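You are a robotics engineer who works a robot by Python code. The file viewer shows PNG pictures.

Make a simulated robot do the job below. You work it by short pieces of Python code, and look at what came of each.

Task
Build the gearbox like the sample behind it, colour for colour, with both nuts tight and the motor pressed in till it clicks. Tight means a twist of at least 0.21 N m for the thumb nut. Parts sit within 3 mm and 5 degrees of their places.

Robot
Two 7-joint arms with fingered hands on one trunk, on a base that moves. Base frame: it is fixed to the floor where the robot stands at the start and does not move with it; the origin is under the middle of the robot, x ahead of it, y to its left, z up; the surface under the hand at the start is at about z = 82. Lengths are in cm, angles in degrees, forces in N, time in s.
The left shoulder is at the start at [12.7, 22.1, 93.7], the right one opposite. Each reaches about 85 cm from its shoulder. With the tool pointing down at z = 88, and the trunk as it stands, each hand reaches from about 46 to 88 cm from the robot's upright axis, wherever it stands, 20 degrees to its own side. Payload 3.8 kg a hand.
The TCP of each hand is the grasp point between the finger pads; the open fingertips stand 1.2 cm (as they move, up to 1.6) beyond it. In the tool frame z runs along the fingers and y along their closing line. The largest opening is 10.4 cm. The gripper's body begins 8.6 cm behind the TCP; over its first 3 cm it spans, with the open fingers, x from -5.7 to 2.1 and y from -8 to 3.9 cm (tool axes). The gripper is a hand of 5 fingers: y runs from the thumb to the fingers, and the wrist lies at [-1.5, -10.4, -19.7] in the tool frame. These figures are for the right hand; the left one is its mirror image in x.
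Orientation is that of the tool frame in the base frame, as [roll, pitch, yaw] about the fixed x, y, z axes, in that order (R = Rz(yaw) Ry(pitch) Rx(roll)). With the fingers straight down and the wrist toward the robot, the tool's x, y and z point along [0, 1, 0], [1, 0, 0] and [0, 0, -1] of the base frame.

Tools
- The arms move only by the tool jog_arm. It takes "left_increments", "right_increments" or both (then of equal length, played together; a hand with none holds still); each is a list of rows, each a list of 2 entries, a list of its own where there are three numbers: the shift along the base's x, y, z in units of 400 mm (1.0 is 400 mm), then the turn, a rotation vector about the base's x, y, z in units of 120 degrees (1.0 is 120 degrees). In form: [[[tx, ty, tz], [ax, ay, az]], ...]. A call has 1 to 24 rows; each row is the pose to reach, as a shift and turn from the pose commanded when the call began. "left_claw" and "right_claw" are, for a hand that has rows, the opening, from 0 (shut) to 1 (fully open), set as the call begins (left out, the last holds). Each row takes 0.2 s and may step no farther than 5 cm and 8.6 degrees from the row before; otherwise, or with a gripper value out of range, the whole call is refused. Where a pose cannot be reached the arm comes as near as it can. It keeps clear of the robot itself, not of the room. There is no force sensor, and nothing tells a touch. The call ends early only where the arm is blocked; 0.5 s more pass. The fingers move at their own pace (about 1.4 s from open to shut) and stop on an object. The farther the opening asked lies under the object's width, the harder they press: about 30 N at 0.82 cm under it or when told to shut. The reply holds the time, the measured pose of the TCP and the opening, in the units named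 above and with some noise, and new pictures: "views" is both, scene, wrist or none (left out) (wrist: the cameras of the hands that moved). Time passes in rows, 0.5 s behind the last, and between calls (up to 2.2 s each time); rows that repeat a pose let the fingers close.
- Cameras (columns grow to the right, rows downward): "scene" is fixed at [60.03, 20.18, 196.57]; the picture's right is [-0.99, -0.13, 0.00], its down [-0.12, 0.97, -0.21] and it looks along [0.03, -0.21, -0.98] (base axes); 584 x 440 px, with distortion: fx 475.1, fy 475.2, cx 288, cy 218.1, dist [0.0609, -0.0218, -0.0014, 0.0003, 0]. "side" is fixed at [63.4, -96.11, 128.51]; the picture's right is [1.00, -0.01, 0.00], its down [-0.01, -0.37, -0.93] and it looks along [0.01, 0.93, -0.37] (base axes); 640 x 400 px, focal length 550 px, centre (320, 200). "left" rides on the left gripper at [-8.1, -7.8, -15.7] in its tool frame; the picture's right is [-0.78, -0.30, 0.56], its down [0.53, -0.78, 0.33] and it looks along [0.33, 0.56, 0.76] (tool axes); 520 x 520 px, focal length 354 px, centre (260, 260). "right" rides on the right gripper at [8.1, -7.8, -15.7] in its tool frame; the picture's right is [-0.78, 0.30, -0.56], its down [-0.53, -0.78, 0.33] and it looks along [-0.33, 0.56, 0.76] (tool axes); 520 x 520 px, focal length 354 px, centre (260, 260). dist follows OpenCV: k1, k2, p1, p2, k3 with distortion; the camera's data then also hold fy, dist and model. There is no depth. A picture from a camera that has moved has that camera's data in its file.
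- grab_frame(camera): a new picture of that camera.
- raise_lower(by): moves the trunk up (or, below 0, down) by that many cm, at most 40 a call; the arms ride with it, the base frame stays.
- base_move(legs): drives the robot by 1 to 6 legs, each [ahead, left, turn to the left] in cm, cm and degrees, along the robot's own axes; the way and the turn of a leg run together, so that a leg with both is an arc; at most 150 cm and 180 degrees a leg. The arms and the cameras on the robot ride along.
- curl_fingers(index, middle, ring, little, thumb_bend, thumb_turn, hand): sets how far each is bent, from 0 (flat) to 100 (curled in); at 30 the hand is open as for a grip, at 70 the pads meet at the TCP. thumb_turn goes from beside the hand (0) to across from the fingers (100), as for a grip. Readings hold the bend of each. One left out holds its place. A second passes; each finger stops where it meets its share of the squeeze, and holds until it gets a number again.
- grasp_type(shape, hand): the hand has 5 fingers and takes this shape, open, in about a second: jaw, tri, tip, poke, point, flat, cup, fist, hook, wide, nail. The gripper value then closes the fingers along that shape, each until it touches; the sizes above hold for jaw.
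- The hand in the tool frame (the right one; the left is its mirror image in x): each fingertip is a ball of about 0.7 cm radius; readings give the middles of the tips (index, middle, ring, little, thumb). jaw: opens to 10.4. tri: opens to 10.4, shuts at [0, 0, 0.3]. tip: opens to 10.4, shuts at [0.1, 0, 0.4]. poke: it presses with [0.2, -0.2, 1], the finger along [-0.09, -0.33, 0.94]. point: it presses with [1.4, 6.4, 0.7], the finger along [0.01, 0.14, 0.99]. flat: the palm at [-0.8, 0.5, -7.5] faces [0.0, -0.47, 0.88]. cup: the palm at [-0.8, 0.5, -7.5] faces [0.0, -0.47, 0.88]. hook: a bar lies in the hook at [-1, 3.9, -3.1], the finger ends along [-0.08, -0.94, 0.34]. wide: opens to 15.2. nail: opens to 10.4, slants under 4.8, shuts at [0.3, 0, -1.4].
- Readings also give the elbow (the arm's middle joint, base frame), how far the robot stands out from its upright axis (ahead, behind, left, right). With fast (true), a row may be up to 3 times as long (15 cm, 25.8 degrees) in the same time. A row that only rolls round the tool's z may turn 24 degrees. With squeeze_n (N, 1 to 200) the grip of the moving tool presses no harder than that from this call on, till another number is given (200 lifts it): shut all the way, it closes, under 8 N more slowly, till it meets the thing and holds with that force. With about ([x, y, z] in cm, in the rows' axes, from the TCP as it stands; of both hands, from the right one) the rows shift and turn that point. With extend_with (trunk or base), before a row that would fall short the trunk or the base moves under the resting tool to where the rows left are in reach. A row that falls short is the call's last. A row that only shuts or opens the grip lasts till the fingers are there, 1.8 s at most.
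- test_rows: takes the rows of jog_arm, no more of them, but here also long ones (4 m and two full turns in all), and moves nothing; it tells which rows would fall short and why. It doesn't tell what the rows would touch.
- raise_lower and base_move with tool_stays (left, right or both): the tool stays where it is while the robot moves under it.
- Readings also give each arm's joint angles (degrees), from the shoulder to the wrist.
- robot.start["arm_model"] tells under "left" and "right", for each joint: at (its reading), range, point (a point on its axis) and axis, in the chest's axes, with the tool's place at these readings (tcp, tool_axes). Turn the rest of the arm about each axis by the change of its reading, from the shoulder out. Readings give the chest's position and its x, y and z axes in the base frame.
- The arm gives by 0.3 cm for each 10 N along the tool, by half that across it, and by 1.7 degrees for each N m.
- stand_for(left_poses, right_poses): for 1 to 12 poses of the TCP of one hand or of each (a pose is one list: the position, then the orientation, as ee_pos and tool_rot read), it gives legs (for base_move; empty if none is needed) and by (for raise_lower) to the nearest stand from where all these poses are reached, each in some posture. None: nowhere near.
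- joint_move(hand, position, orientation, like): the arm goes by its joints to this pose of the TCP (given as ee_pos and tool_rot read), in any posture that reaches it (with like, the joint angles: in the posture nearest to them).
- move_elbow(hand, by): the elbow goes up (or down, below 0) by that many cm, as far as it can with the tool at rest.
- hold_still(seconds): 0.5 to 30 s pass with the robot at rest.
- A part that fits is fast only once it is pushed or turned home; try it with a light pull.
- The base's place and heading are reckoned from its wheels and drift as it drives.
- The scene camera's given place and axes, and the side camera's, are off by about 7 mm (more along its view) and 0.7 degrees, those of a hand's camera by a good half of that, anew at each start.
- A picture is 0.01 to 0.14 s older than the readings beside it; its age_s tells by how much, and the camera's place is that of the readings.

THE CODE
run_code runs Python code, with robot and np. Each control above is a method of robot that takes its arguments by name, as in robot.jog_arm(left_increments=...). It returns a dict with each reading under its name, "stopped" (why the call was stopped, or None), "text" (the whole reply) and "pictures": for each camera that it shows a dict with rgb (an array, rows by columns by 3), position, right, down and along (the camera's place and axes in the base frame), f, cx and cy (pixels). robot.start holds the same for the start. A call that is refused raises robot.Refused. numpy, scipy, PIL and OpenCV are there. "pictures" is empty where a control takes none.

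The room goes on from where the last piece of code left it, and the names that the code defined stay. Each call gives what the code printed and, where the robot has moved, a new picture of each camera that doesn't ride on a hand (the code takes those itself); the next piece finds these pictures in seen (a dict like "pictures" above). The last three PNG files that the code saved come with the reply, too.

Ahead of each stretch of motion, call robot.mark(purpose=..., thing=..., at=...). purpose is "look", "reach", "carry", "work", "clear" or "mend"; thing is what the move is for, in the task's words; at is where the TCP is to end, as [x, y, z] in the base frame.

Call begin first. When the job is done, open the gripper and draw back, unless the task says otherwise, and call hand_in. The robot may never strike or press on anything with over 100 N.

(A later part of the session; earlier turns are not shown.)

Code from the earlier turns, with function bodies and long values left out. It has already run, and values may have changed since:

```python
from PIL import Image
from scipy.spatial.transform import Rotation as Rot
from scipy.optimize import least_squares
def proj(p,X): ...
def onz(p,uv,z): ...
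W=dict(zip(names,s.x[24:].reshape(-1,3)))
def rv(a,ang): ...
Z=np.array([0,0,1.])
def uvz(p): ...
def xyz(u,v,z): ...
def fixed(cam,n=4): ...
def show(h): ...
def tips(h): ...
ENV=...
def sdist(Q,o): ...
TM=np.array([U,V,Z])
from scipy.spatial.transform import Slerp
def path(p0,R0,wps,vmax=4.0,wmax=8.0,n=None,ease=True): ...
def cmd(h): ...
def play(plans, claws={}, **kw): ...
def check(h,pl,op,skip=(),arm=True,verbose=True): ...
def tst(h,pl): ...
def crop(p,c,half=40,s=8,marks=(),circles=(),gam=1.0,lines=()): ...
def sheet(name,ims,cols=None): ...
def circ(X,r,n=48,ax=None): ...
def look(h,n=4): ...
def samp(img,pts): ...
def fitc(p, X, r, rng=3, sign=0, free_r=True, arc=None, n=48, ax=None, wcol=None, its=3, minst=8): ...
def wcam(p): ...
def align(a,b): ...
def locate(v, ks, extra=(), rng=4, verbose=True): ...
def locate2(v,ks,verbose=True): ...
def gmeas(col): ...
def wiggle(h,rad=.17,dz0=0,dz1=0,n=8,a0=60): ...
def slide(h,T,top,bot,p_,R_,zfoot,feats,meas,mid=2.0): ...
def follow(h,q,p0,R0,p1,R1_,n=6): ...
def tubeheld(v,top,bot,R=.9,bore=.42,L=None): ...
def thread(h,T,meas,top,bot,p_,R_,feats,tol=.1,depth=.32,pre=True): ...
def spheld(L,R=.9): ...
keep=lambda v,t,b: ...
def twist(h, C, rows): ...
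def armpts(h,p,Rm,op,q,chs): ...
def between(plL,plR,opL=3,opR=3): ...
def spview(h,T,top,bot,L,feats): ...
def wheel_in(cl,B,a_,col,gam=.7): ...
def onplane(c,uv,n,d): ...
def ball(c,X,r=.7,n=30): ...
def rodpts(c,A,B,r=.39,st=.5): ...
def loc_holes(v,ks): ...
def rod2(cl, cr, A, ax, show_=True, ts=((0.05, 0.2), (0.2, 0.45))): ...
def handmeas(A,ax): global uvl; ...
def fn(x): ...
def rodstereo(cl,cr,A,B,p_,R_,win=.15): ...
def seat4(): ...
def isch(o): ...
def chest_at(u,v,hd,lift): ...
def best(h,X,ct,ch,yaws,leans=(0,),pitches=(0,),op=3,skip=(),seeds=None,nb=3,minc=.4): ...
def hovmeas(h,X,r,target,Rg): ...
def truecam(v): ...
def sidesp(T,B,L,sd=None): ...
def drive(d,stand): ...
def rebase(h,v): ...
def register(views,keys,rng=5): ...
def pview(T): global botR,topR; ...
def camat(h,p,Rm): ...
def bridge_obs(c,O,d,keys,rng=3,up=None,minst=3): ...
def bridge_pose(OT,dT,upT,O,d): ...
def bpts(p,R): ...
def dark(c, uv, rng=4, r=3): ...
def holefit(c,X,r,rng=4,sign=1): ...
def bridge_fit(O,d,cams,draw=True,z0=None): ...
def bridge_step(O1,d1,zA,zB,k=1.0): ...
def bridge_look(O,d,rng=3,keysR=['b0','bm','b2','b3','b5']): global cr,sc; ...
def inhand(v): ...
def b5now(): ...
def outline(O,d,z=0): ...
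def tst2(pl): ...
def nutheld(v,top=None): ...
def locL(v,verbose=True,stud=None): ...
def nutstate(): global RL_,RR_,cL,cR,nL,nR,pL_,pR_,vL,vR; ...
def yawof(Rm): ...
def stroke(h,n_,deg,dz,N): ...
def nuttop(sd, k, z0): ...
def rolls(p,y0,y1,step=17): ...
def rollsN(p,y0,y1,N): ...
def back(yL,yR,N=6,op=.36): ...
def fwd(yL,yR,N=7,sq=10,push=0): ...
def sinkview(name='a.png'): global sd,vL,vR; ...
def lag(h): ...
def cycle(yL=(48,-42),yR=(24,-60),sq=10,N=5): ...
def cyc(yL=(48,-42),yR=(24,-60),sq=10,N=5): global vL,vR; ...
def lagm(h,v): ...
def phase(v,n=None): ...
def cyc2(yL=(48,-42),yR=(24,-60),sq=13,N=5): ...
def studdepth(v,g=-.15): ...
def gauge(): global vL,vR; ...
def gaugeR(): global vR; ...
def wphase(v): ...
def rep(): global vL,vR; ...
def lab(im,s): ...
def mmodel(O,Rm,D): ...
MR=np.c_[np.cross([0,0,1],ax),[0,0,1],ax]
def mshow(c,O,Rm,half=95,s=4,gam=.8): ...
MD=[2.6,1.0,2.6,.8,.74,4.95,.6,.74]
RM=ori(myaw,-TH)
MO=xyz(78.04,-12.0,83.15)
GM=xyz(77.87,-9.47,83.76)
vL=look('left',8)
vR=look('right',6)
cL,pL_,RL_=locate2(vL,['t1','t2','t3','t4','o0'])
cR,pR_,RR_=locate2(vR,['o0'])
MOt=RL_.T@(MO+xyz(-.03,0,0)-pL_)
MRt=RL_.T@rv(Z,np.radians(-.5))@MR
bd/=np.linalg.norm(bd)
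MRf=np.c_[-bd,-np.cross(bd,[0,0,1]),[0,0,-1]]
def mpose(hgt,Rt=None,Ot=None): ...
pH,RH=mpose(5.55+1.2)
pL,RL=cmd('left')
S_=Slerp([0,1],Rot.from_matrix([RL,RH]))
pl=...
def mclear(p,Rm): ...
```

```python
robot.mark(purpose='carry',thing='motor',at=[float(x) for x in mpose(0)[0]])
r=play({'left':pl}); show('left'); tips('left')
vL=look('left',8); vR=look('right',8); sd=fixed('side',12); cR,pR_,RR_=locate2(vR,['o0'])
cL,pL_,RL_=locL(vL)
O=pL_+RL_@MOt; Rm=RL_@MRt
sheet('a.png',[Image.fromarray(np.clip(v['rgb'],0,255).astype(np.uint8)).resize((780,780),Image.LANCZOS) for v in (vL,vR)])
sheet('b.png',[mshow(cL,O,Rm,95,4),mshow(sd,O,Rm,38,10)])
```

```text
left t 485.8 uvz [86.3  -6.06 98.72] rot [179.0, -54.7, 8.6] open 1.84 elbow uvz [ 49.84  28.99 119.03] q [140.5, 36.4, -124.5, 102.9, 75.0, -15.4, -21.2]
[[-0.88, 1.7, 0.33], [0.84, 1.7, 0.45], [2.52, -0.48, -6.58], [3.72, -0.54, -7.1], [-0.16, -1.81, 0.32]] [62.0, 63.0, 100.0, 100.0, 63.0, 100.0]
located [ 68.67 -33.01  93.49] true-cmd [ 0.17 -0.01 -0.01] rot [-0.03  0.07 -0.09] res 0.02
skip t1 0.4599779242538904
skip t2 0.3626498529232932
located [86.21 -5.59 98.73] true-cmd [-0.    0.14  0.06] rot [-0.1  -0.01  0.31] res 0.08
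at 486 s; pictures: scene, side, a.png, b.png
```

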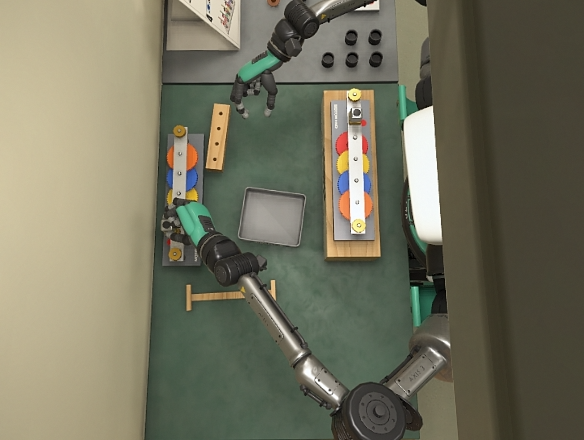

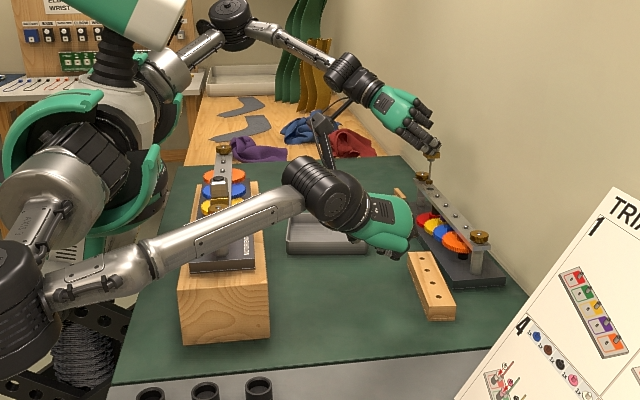

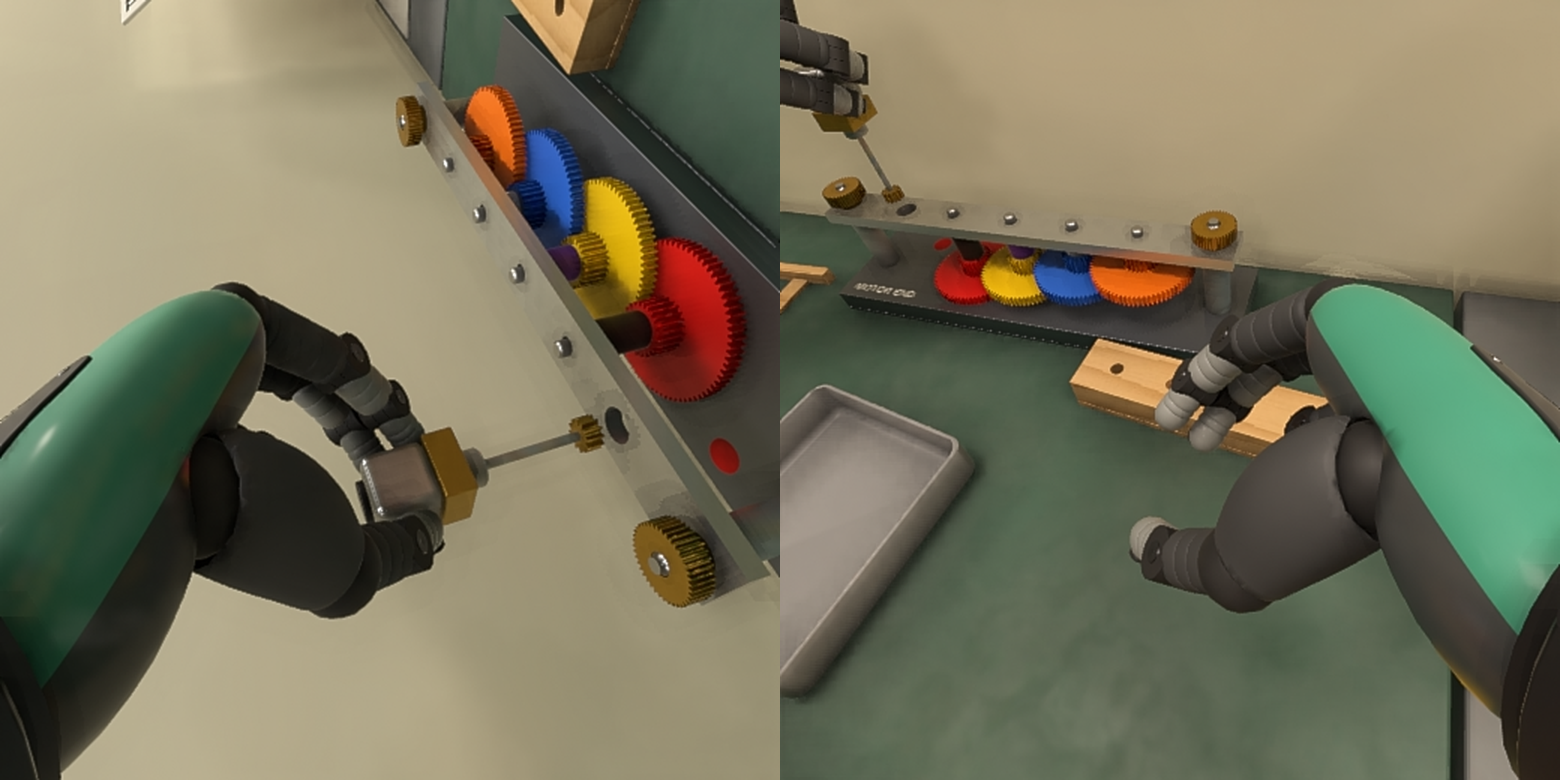

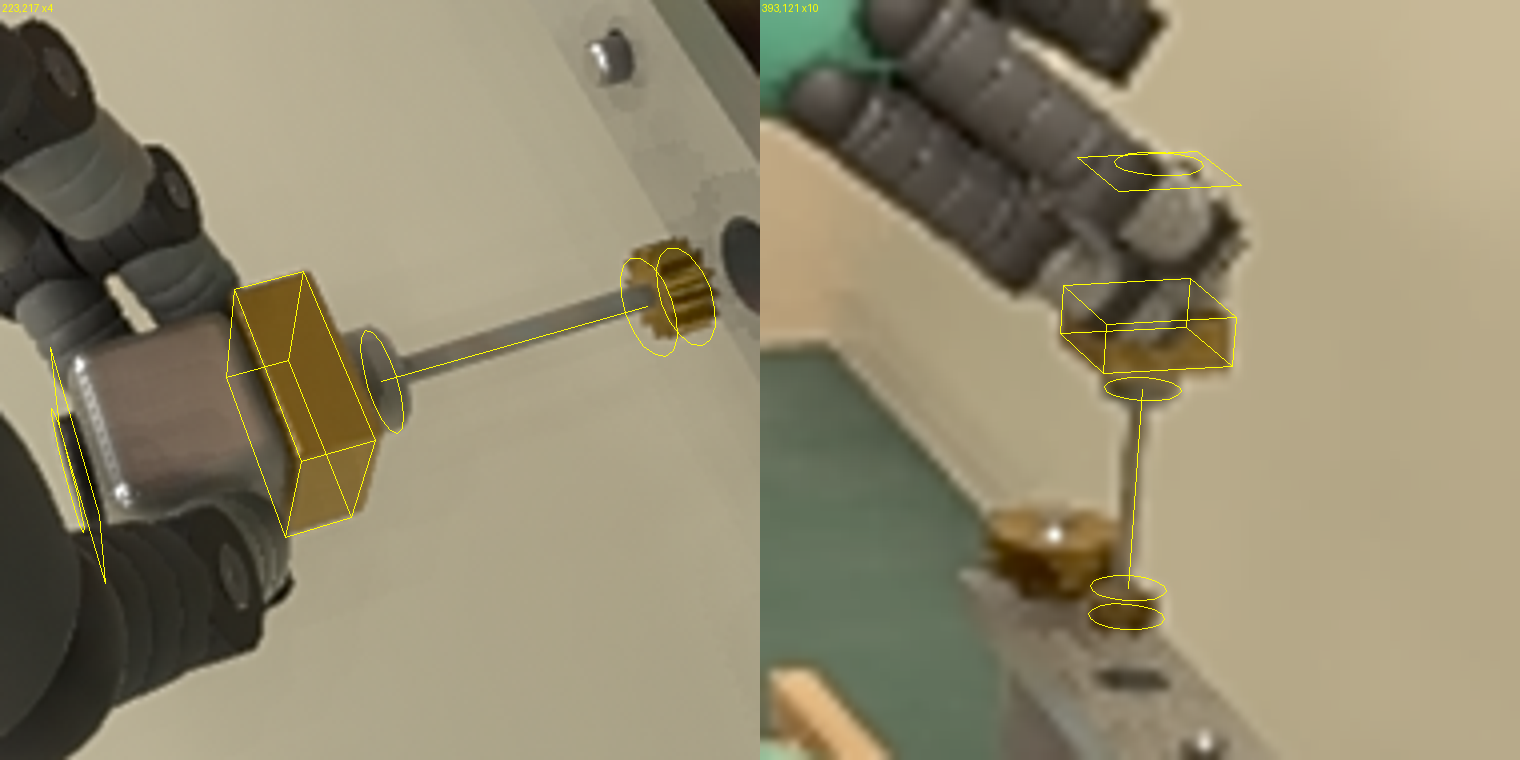

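```python
def anchor(c,rng=3):
    f=fitc(c,onz(c,dark(c,proj(c,W['mh'])[0],rng),W['mh'][2]) if 0 else W['mh'],.76,rng=rng,sign=1,minst=3,free_r=False)
    d=f['uv']-proj(c,W['mh'])[0]; q=dict(c); q['cx']=c['cx']+d[0]; q['cy']=c['cy']+d[1]; return q,d,f
def shaftpts(c,O,A,ss,rad=.2):
    out=[]
    for s in ss:
        P=proj(c,O+A*s)[0]; T=proj(c,O+A*(s+.3))[0]-P; T/=np.linalg.norm(T); N=np.array([-T[1],T[0]])
        k=c['f']/((O+A*s-c['position'])@c['along']); w=rad*k; ts=np.arange(-(w+.25*k+1.5),w+.25*k+1.51,.1)
        pr=np.mean([samp(c['rgb'].astype(float),P+T*e+np.outer(ts,N)).mean(1) for e in(-1,0,1)],0)
        bg=np.linspace(pr[:6].mean(),pr[-6:].mean(),len(ts)); dv=bg-pr; m=np.percentile(dv,92); wgt=np.clip(dv/m-.25,0,.5)
        out.append((s,P+N*(wgt@ts)/wgt.sum(),N,k))
    return out
def motoraxis(cams,O,A,sss):
    obs=[(c,o) for c,ss in zip(cams,sss) for o in shaftpts(c,O,A,ss)]
    def mk(x):
        A2=A+xyz(x[2],x[3],0); A2/=np.linalg.norm(A2); return O+A*5.25+xyz(x[0],x[1],0)-A2*5.25,A2
    def fn(x):
        O2,A2=mk(x); return np.r_[[(proj(c,O2+A2*s)[0]-P)@N/.2 for c,(s,P,N,k) in obs],x[:2]/.3,x[2:]/.04]
    s=least_squares(fn,np.zeros(4),loss='soft_l1'); O2,A2=mk(s.x)
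    print('res px',np.round(s.fun[:-4]*.2,1)); return O2,A2,obs
cL2,d1,f1=anchor(cL); sd2,d2,f2=anchor(sd,2); cR2,d3,f3=anchor(cR,4); print(d1,d2,d3,f1['rms'],f2['rms'],f3['rms'])
O2,A2,obs=motoraxis([cL2,sd2,cR2],O,Rm[:,2],[np.arange(1.4,4.5,.5),np.arange(1.4,3.1,.4),np.arange(1.6,4.1,.5)])
print('seat',uvz(O2-W['mh']),'tip',uvz(O2+A2*5.55-W['mh']),'tilt',np.degrees(uvz(A2*100)[:2]/100))
Rm2=align(Rm[:,2],A2)@Rm
def mshow2(c,O,Rm,half,s,ctr=3.5): return crop(c,proj(c,O+Rm[:,2]*ctr)[0],half,s,[P for c_,(s_,P,N,k) in obs if c_ is c],[proj(c,circ(W['mh'],.76,24))],.8,[proj(c,np.array(l)) for l in mmodel(O,Rm,MD)])
sheet('a.png',[mshow2(cL2,O2,Rm2,(90,50),8)]); sheet('b.png',[mshow2(sd2,O2,Rm2,26,15),mshow2(cR2,O2,Rm2,48,8)])
```

```text
[0.06 0.05] [0.17 0.09] [-0.29 -0.06] 0.08698563098521749 0.13671161071378132 0.10890465865583182
res px [-0.   0.  -0.  -0.  -0.   0.   0.   0.1 -0.  -0.3 -0.2 -0.2  0.1 -0.   0.   0.1  0. ]
seat [-0.2   0.23  6.81] tip [-0.26  0.1   1.26] tilt [-0.61 -1.27]
at 486 s; pictures: a.png, b.png
```

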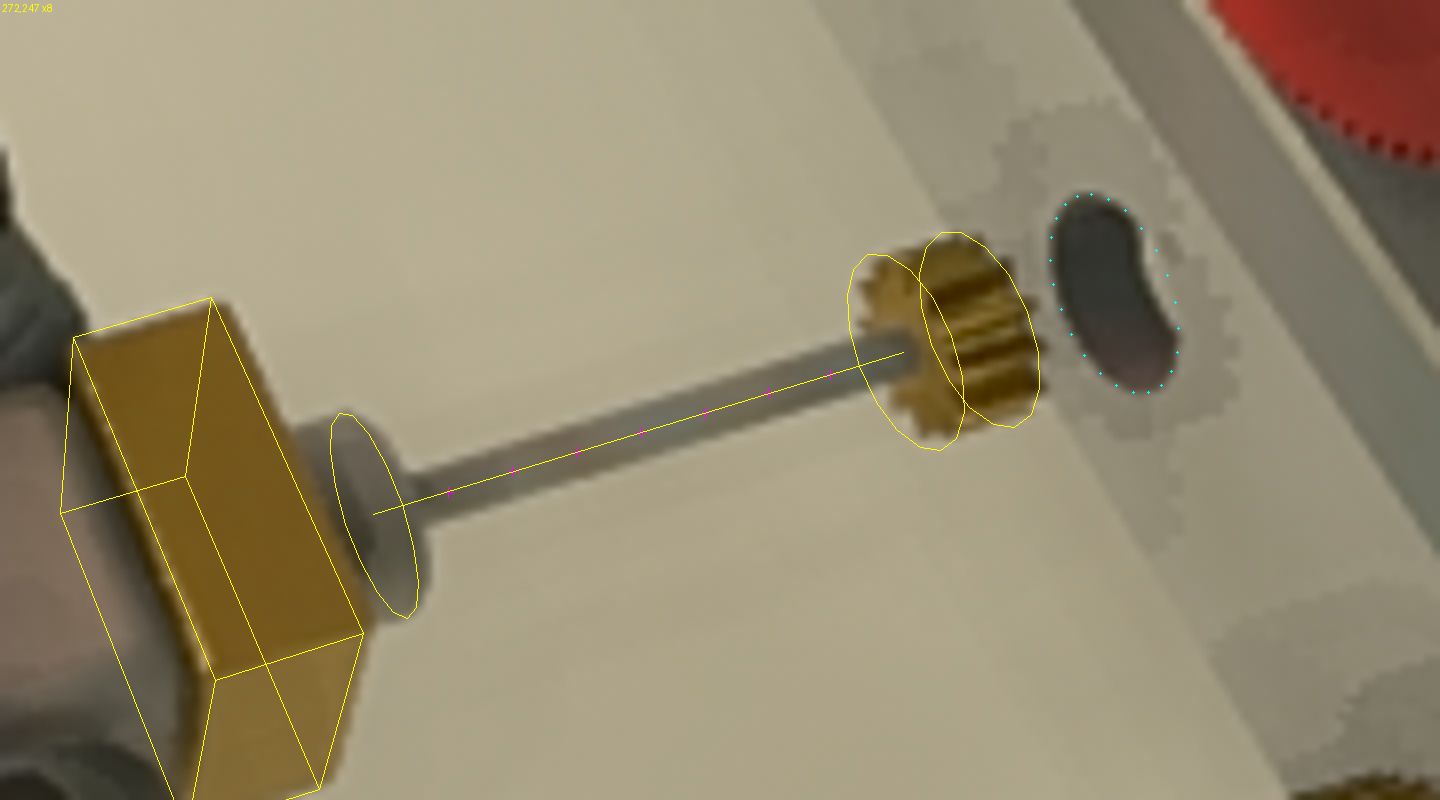

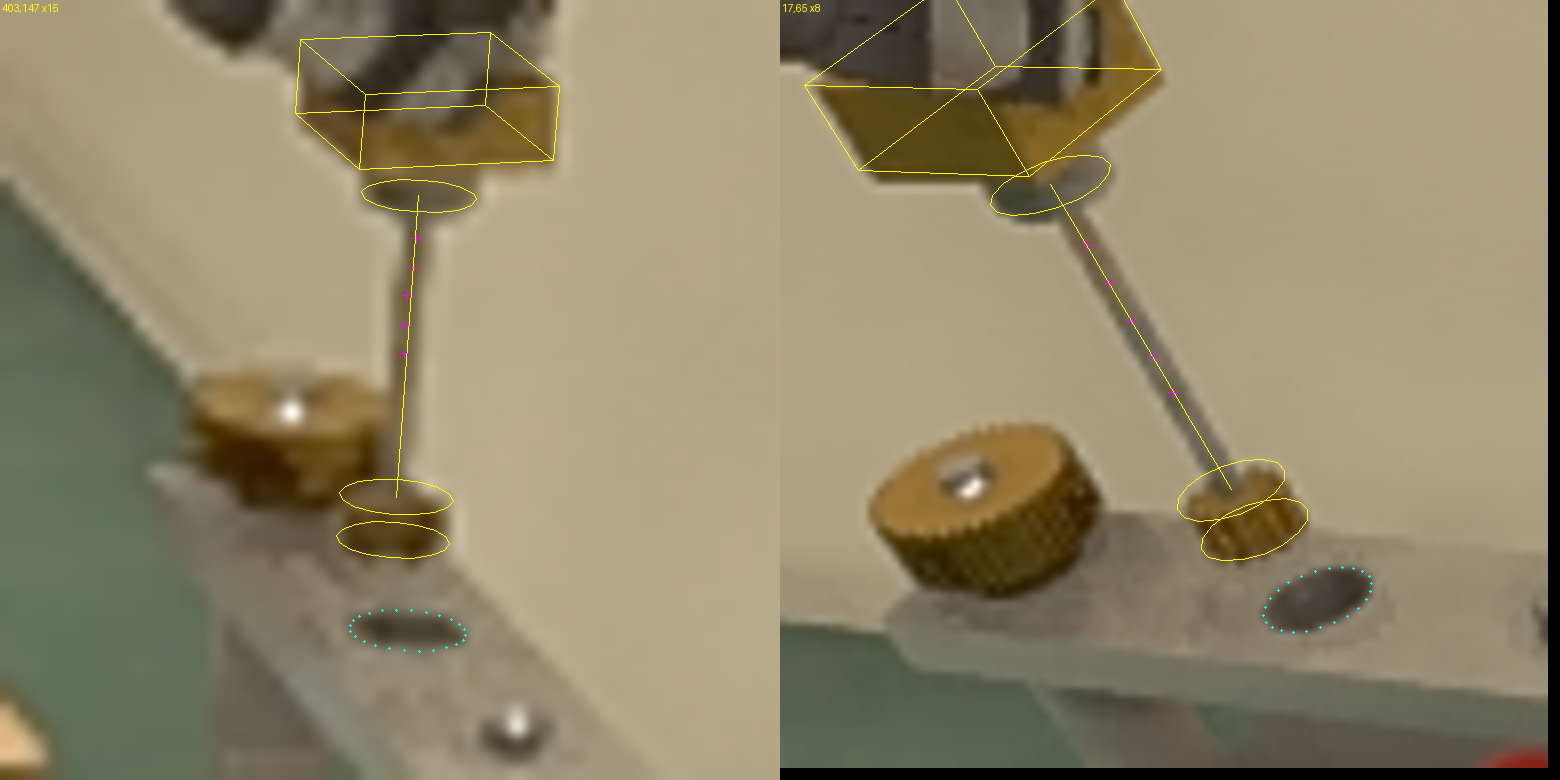

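```python
O2=O2+A2*.12; MD=[2.6,1.0,2.6,.8,.75,4.9,.6,.7]
MOt=RL_.T@(O2-pL_); MRt=RL_.T@Rm2
def mtarget(hgt,fix_yaw=True):
    # command that puts the motor upright over the hole with its seat at hgt
    p1,R1_=mpose(hgt); p0,R0=cmd('left'); return p0+p1-pL_,(R1_@RL_.T)@R0
tg=mtarget(5.5+.3); print(uvz(tg[0]-cmd('left')[0]),uvz(Rot.from_matrix(tg[1]@cmd('left')[1].T).as_rotvec(degrees=True)))
r=play({'left':path(*cmd('left'),[tg],n=3)})
def mmeas():
    global vL,vR,sd,cL,pL_,RL_,MOt,MRt,O2,Rm2,obs,cL2,sd2,cR2
    vL=look('left',8); vR=look('right',8); sd=fixed('side',12)
    cL,pL_,RL_=locate(vL,['dot'],extra=[(W[k],f) for k,f in shaftuv(vL)])
    O=pL_+RL_@MOt; Rm=RL_@MRt; hgt=(O-W['mh'])[2]
    cL2=cL; sd2=dict(sd); sd2['cx']+=d2[0]; sd2['cy']+=d2[1]; cR2=dict(CR0); cR2['rgb']=vR['rgb']
    lim=lambda a,b:[s for s in np.arange(a,b,.45) if s<hgt-.8]
    O2,A2,obs=motoraxis([cL2,sd2,cR2],O,Rm[:,2],[lim(1.4,4.5),[s for s in lim(1.4,4.5) if hgt-s>3.2],lim(1.6,4.1)])
    Rm2=align(Rm[:,2],A2)@Rm
    print('seat',uvz(O2-W['mh']),'tip',uvz(O2+A2*5.5-W['mh']),'tilt',np.degrees(uvz(A2*100)[:2]/100),'by grip: tip',uvz(O+Rm[:,2]*5.5-W['mh']))
    sheet('a.png',[mshow2(cL2,O2,Rm2,(90,50),8)]); sheet('b.png',[mshow2(sd2,O2,Rm2,26,15),mshow2(cR2,O2,Rm2,48,8)])
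CR0=dict(cR2); vprev=vL; cprev=cL2
def shaftuv(v):
    # shaft tops by matching with the located hover picture
    c=wcam(v); out=[]
    for k in('t1','t2','t3','t4'):
        X=W[k]-[0,0,.25]; P0=proj(cprev,X)[0]; P1=proj(c,X)[0]
        if not(15<P1[0]<505 and 15<P1[1]<505): continue
        g=np.array([(x,y) for x in np.arange(-7,7.1,.7) for y in np.arange(-7,7.1,.7)]); a=samp(cprev['rgb'].astype(float),P0+g).mean(1); a-=a.mean()
        def sc_(d): b=samp(c['rgb'].astype(float),P1+d+g).mean(1); b-=b.mean(); return -(a@b)/np.linalg.norm(a)/np.linalg.norm(b)
        d=min([np.array((x,y),float) for x in range(-5,6) for y in range(-5,6)],key=sc_)
        d=min([d+(x,y) for x in np.arange(-.8,.81,.1) for y in np.arange(-.8,.81,.1)],key=sc_)
        if sc_(d)<-.8: out.append((k,proj(c,W[k])[0]+d))
    return out
mmeas()
```

```text
[ 0.18 -0.28 -0.9 ] [ 1.26 -0.61 -0.31]
located [86.47 -5.88 97.68] true-cmd [ 0.08  0.13 -0.09] rot [0.18 0.16 0.09] res 0.08
res px [ 0.   0.  -0.1 -0.1 -0.  -0.   0.1 -0.1 -0.1  0.   0.1  0.  -0.   0.   0.  -0. ]
seat [ 0.13 -0.02  5.65] tip [ 0.12 -0.02  0.15] tilt [-0.1 -0. ] by grip: tip [0.06 0.02 0.15]
at 487 s; pictures: scene, side, a.png, b.png
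```

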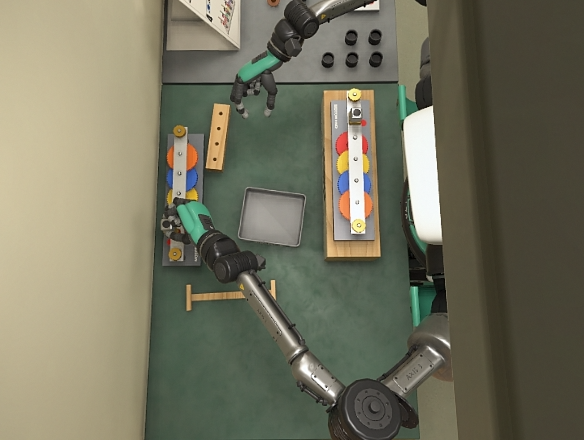

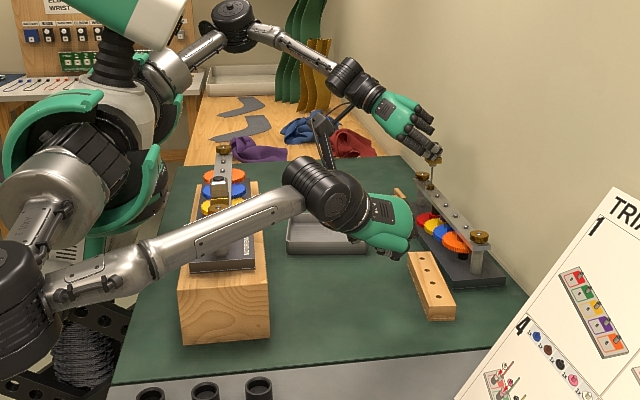

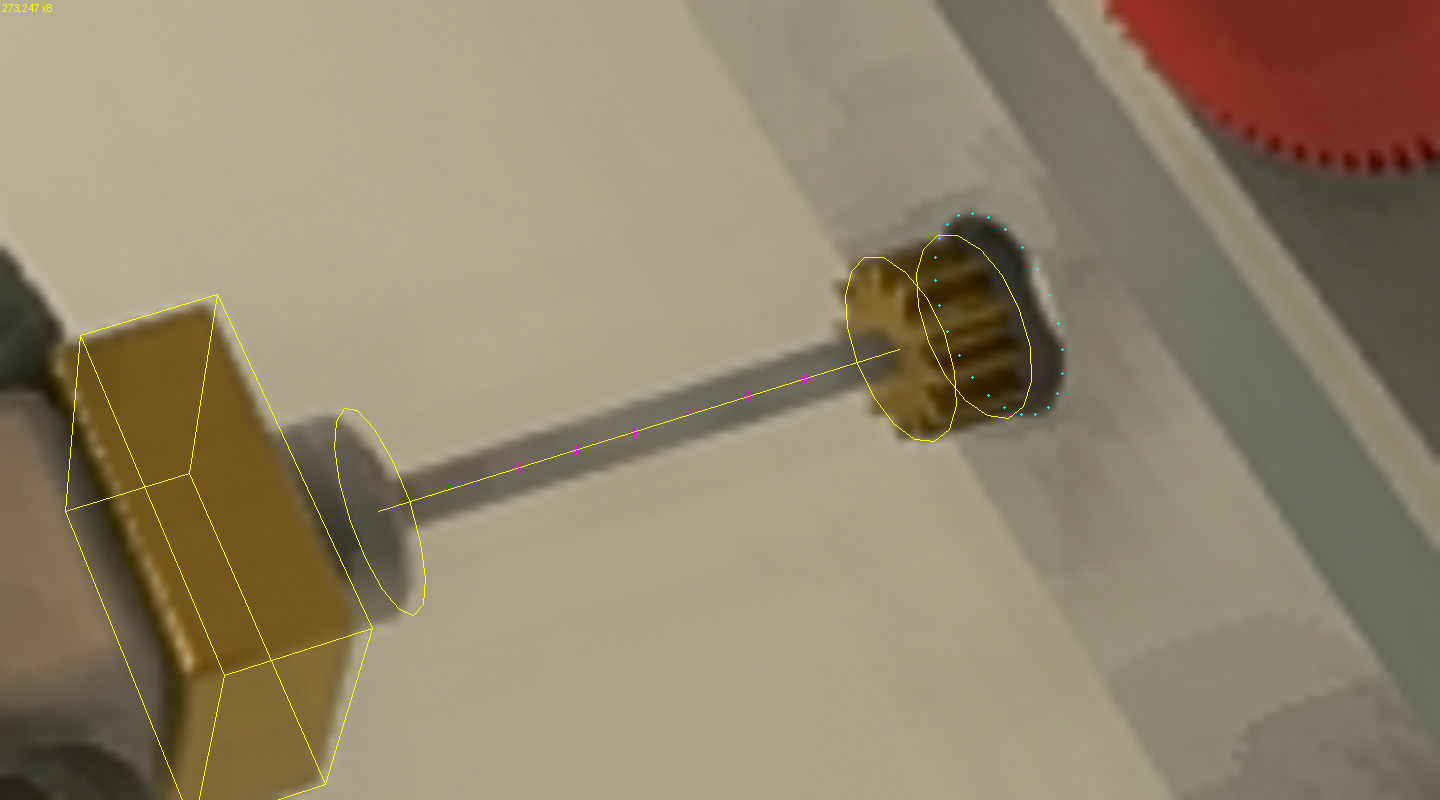

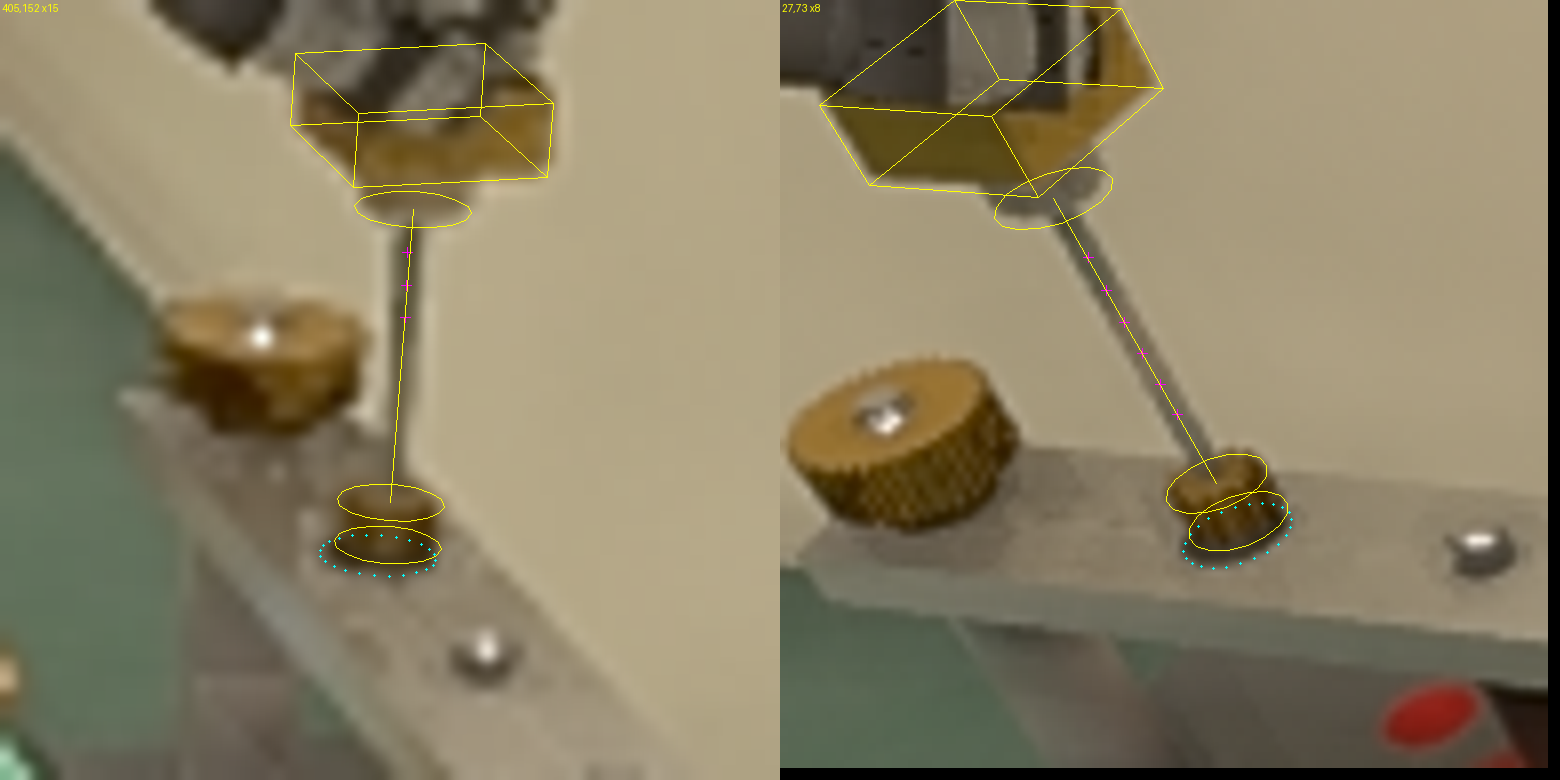

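```python
p0,R0=cmd('left')
r=play({'left':[(p0+xyz(-.1,.01,-z),R0) for z in(0,.08,.2,.34,.5,.66)]})
mmeas(); tips('left')
```

```text
located [86.37 -5.96 97.03] true-cmd [ 0.08  0.04 -0.08] rot [0.17 0.13 0.18] res 0.08
res px [-0.   0.  -0.  -0.   0.   0.  -0.   0.1 -0.  -0.  -0.  -0.   0.1 -0. ]
seat [ 0.05 -0.11  5.  ] tip [ 0.01 -0.09 -0.5 ] tilt [-0.38  0.12] by grip: tip [-0.04 -0.06 -0.5 ]
[[-0.81, 1.68, 0.37], [0.84, 1.7, 0.45], [2.52, -0.48, -6.58], [3.72, -0.54, -7.1], [-0.11, -1.77, 0.3]] [62.0, 63.0, 100.0, 100.0, 63.0, 100.0]
at 489 s; pictures: scene, side, a.png, b.png
```

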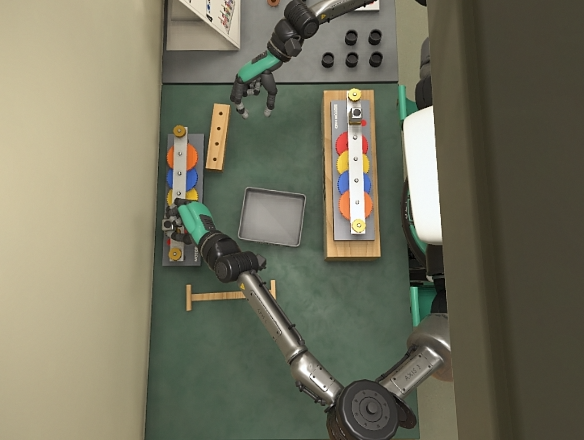

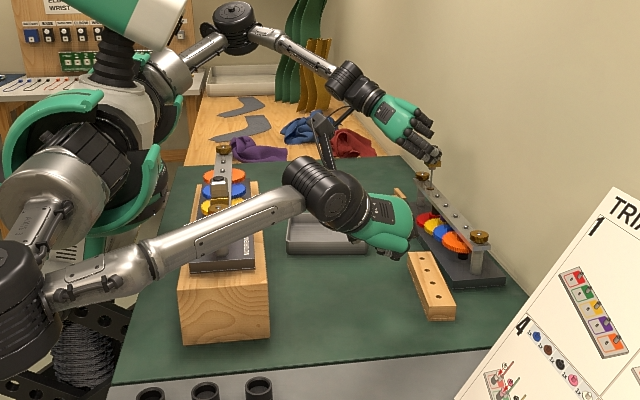

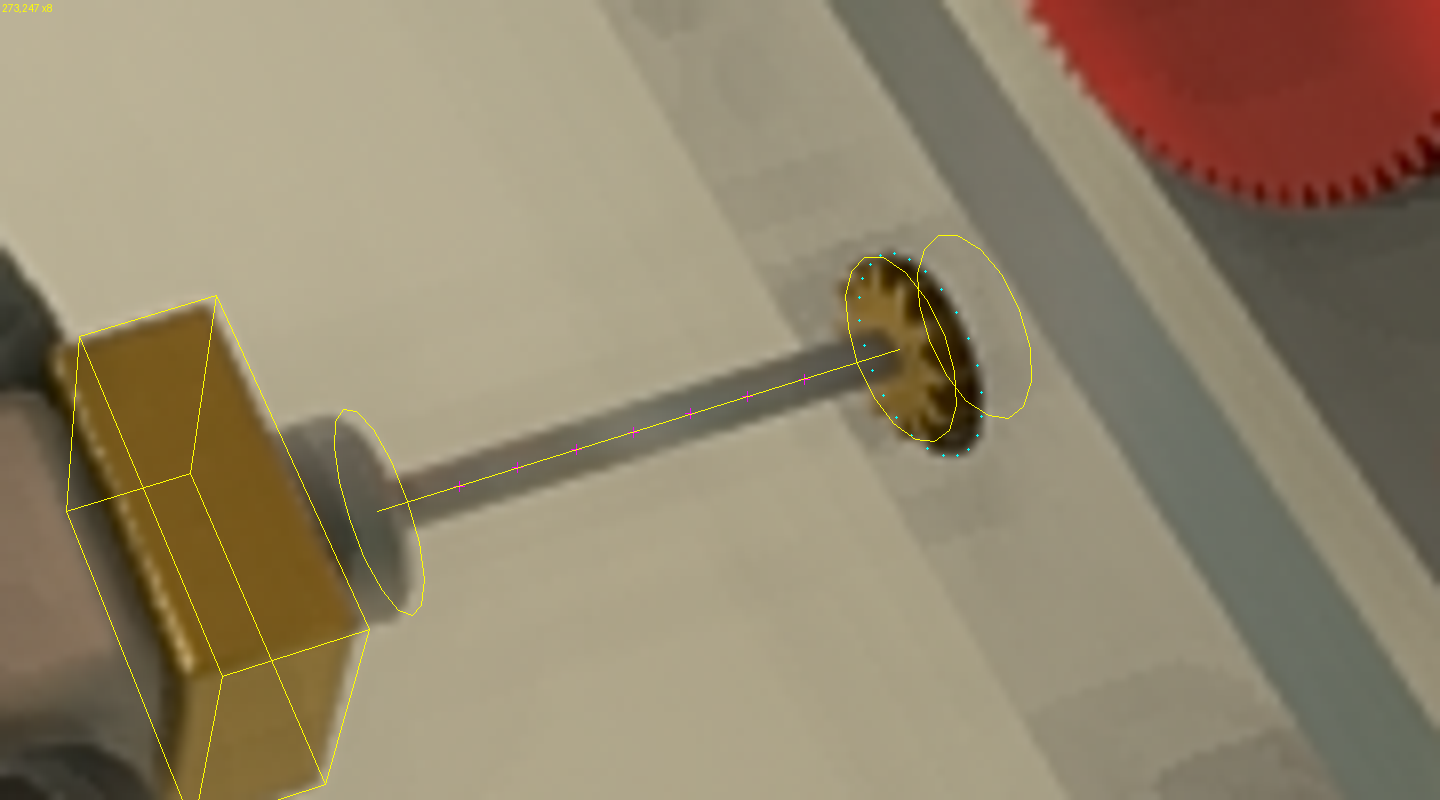

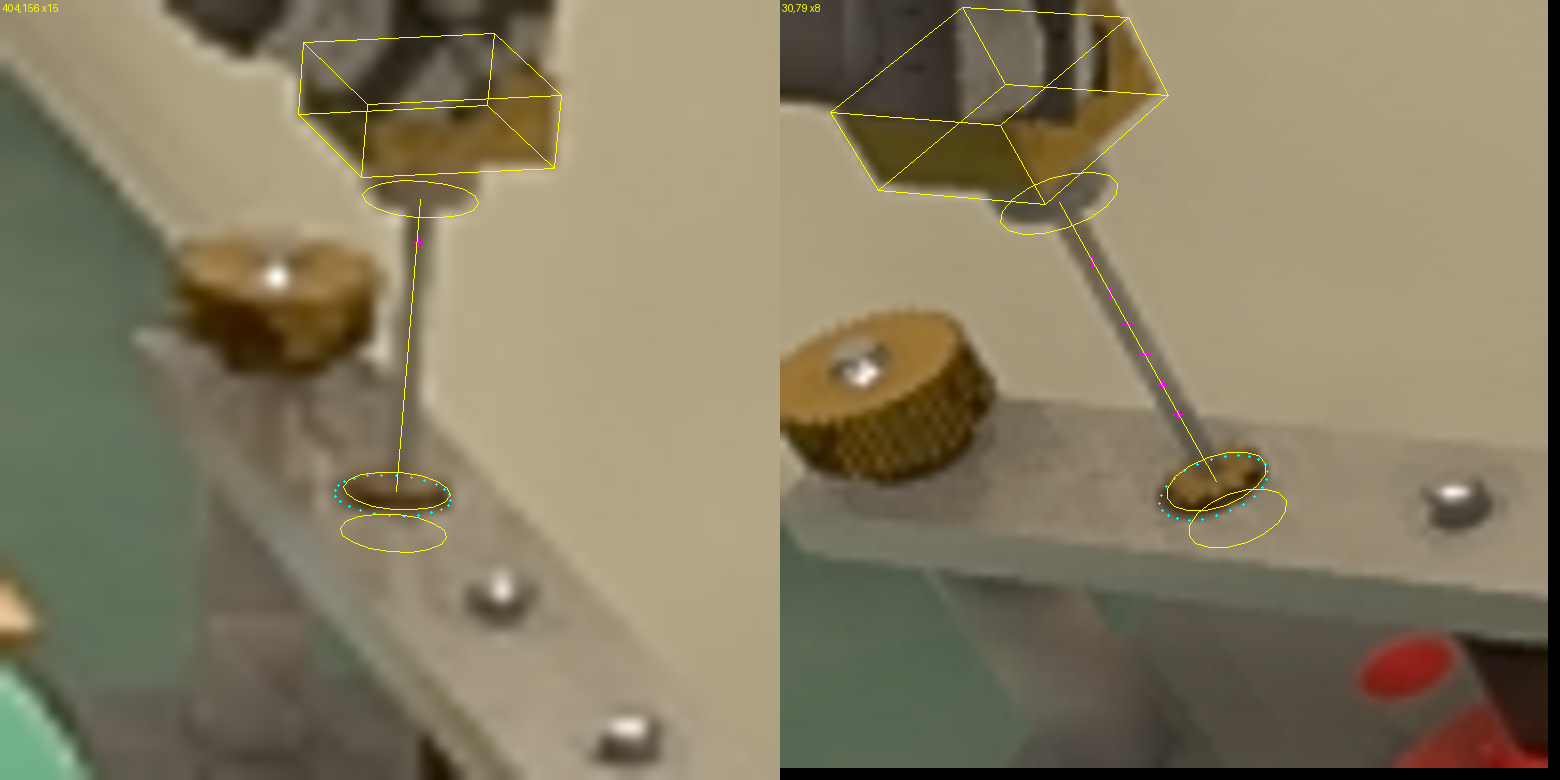

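```python
MOt=MOt-MRt[:,2]*.12
p0,R0=cmd('left')
r=play({'left':[(p0+xyz(-.02,.07,-z),R0) for z in(.2,.5,1.0,1.8,2.7,3.5,3.95)]})
def mlook():
    global vL,vR,sd,cL,pL_,RL_,cR2,sd2
    vL=look('left',8); vR=look('right',8); sd=fixed('side',12)
    ex=[(W[k],f) for k,f in shaftuv(vL)]
    cL,pL_,RL_=locate(vL,['dot'],extra=ex); print(len(ex))
    O=pL_+RL_@MOt; Rm=RL_@MRt; print('seat by grip',uvz(O-W['mh']),'tilt',np.degrees(uvz(Rm[:,2]*100)[:2]/100))
    sd2=dict(sd); sd2['cx']+=d2[0]; sd2['cy']+=d2[1]; cR2=dict(CR0); cR2['rgb']=vR['rgb']
    f=lambda c,half,s,ctr,ln=True:crop(c,proj(c,O+Rm[:,2]*ctr)[0],half,s,[],[proj(c,circ(W['mh'],.76,24))] if ln else [],.7,[proj(c,np.array(l)) for l in mmodel(O,Rm,MD)] if ln else [])
    sheet('a.png',[f(cL,(110,65),7,1.5)]); sheet('b.png',[f(sd2,26,15,1.5),f(cR2,48,8,1.5)]); sheet('c.png',[f(cL,(110,65),7,1.5,False)])
mlook()
```

```text
located [86.32 -5.89 93.  ] true-cmd [ 0.05  0.04 -0.15] rot [0.16 0.07 0.11] res 0.29
4
seat by grip [-0.07 -0.01  1.1 ] tilt [-0.1   0.26]
at 490 s; pictures: scene, side, a.png, b.png, c.png
```

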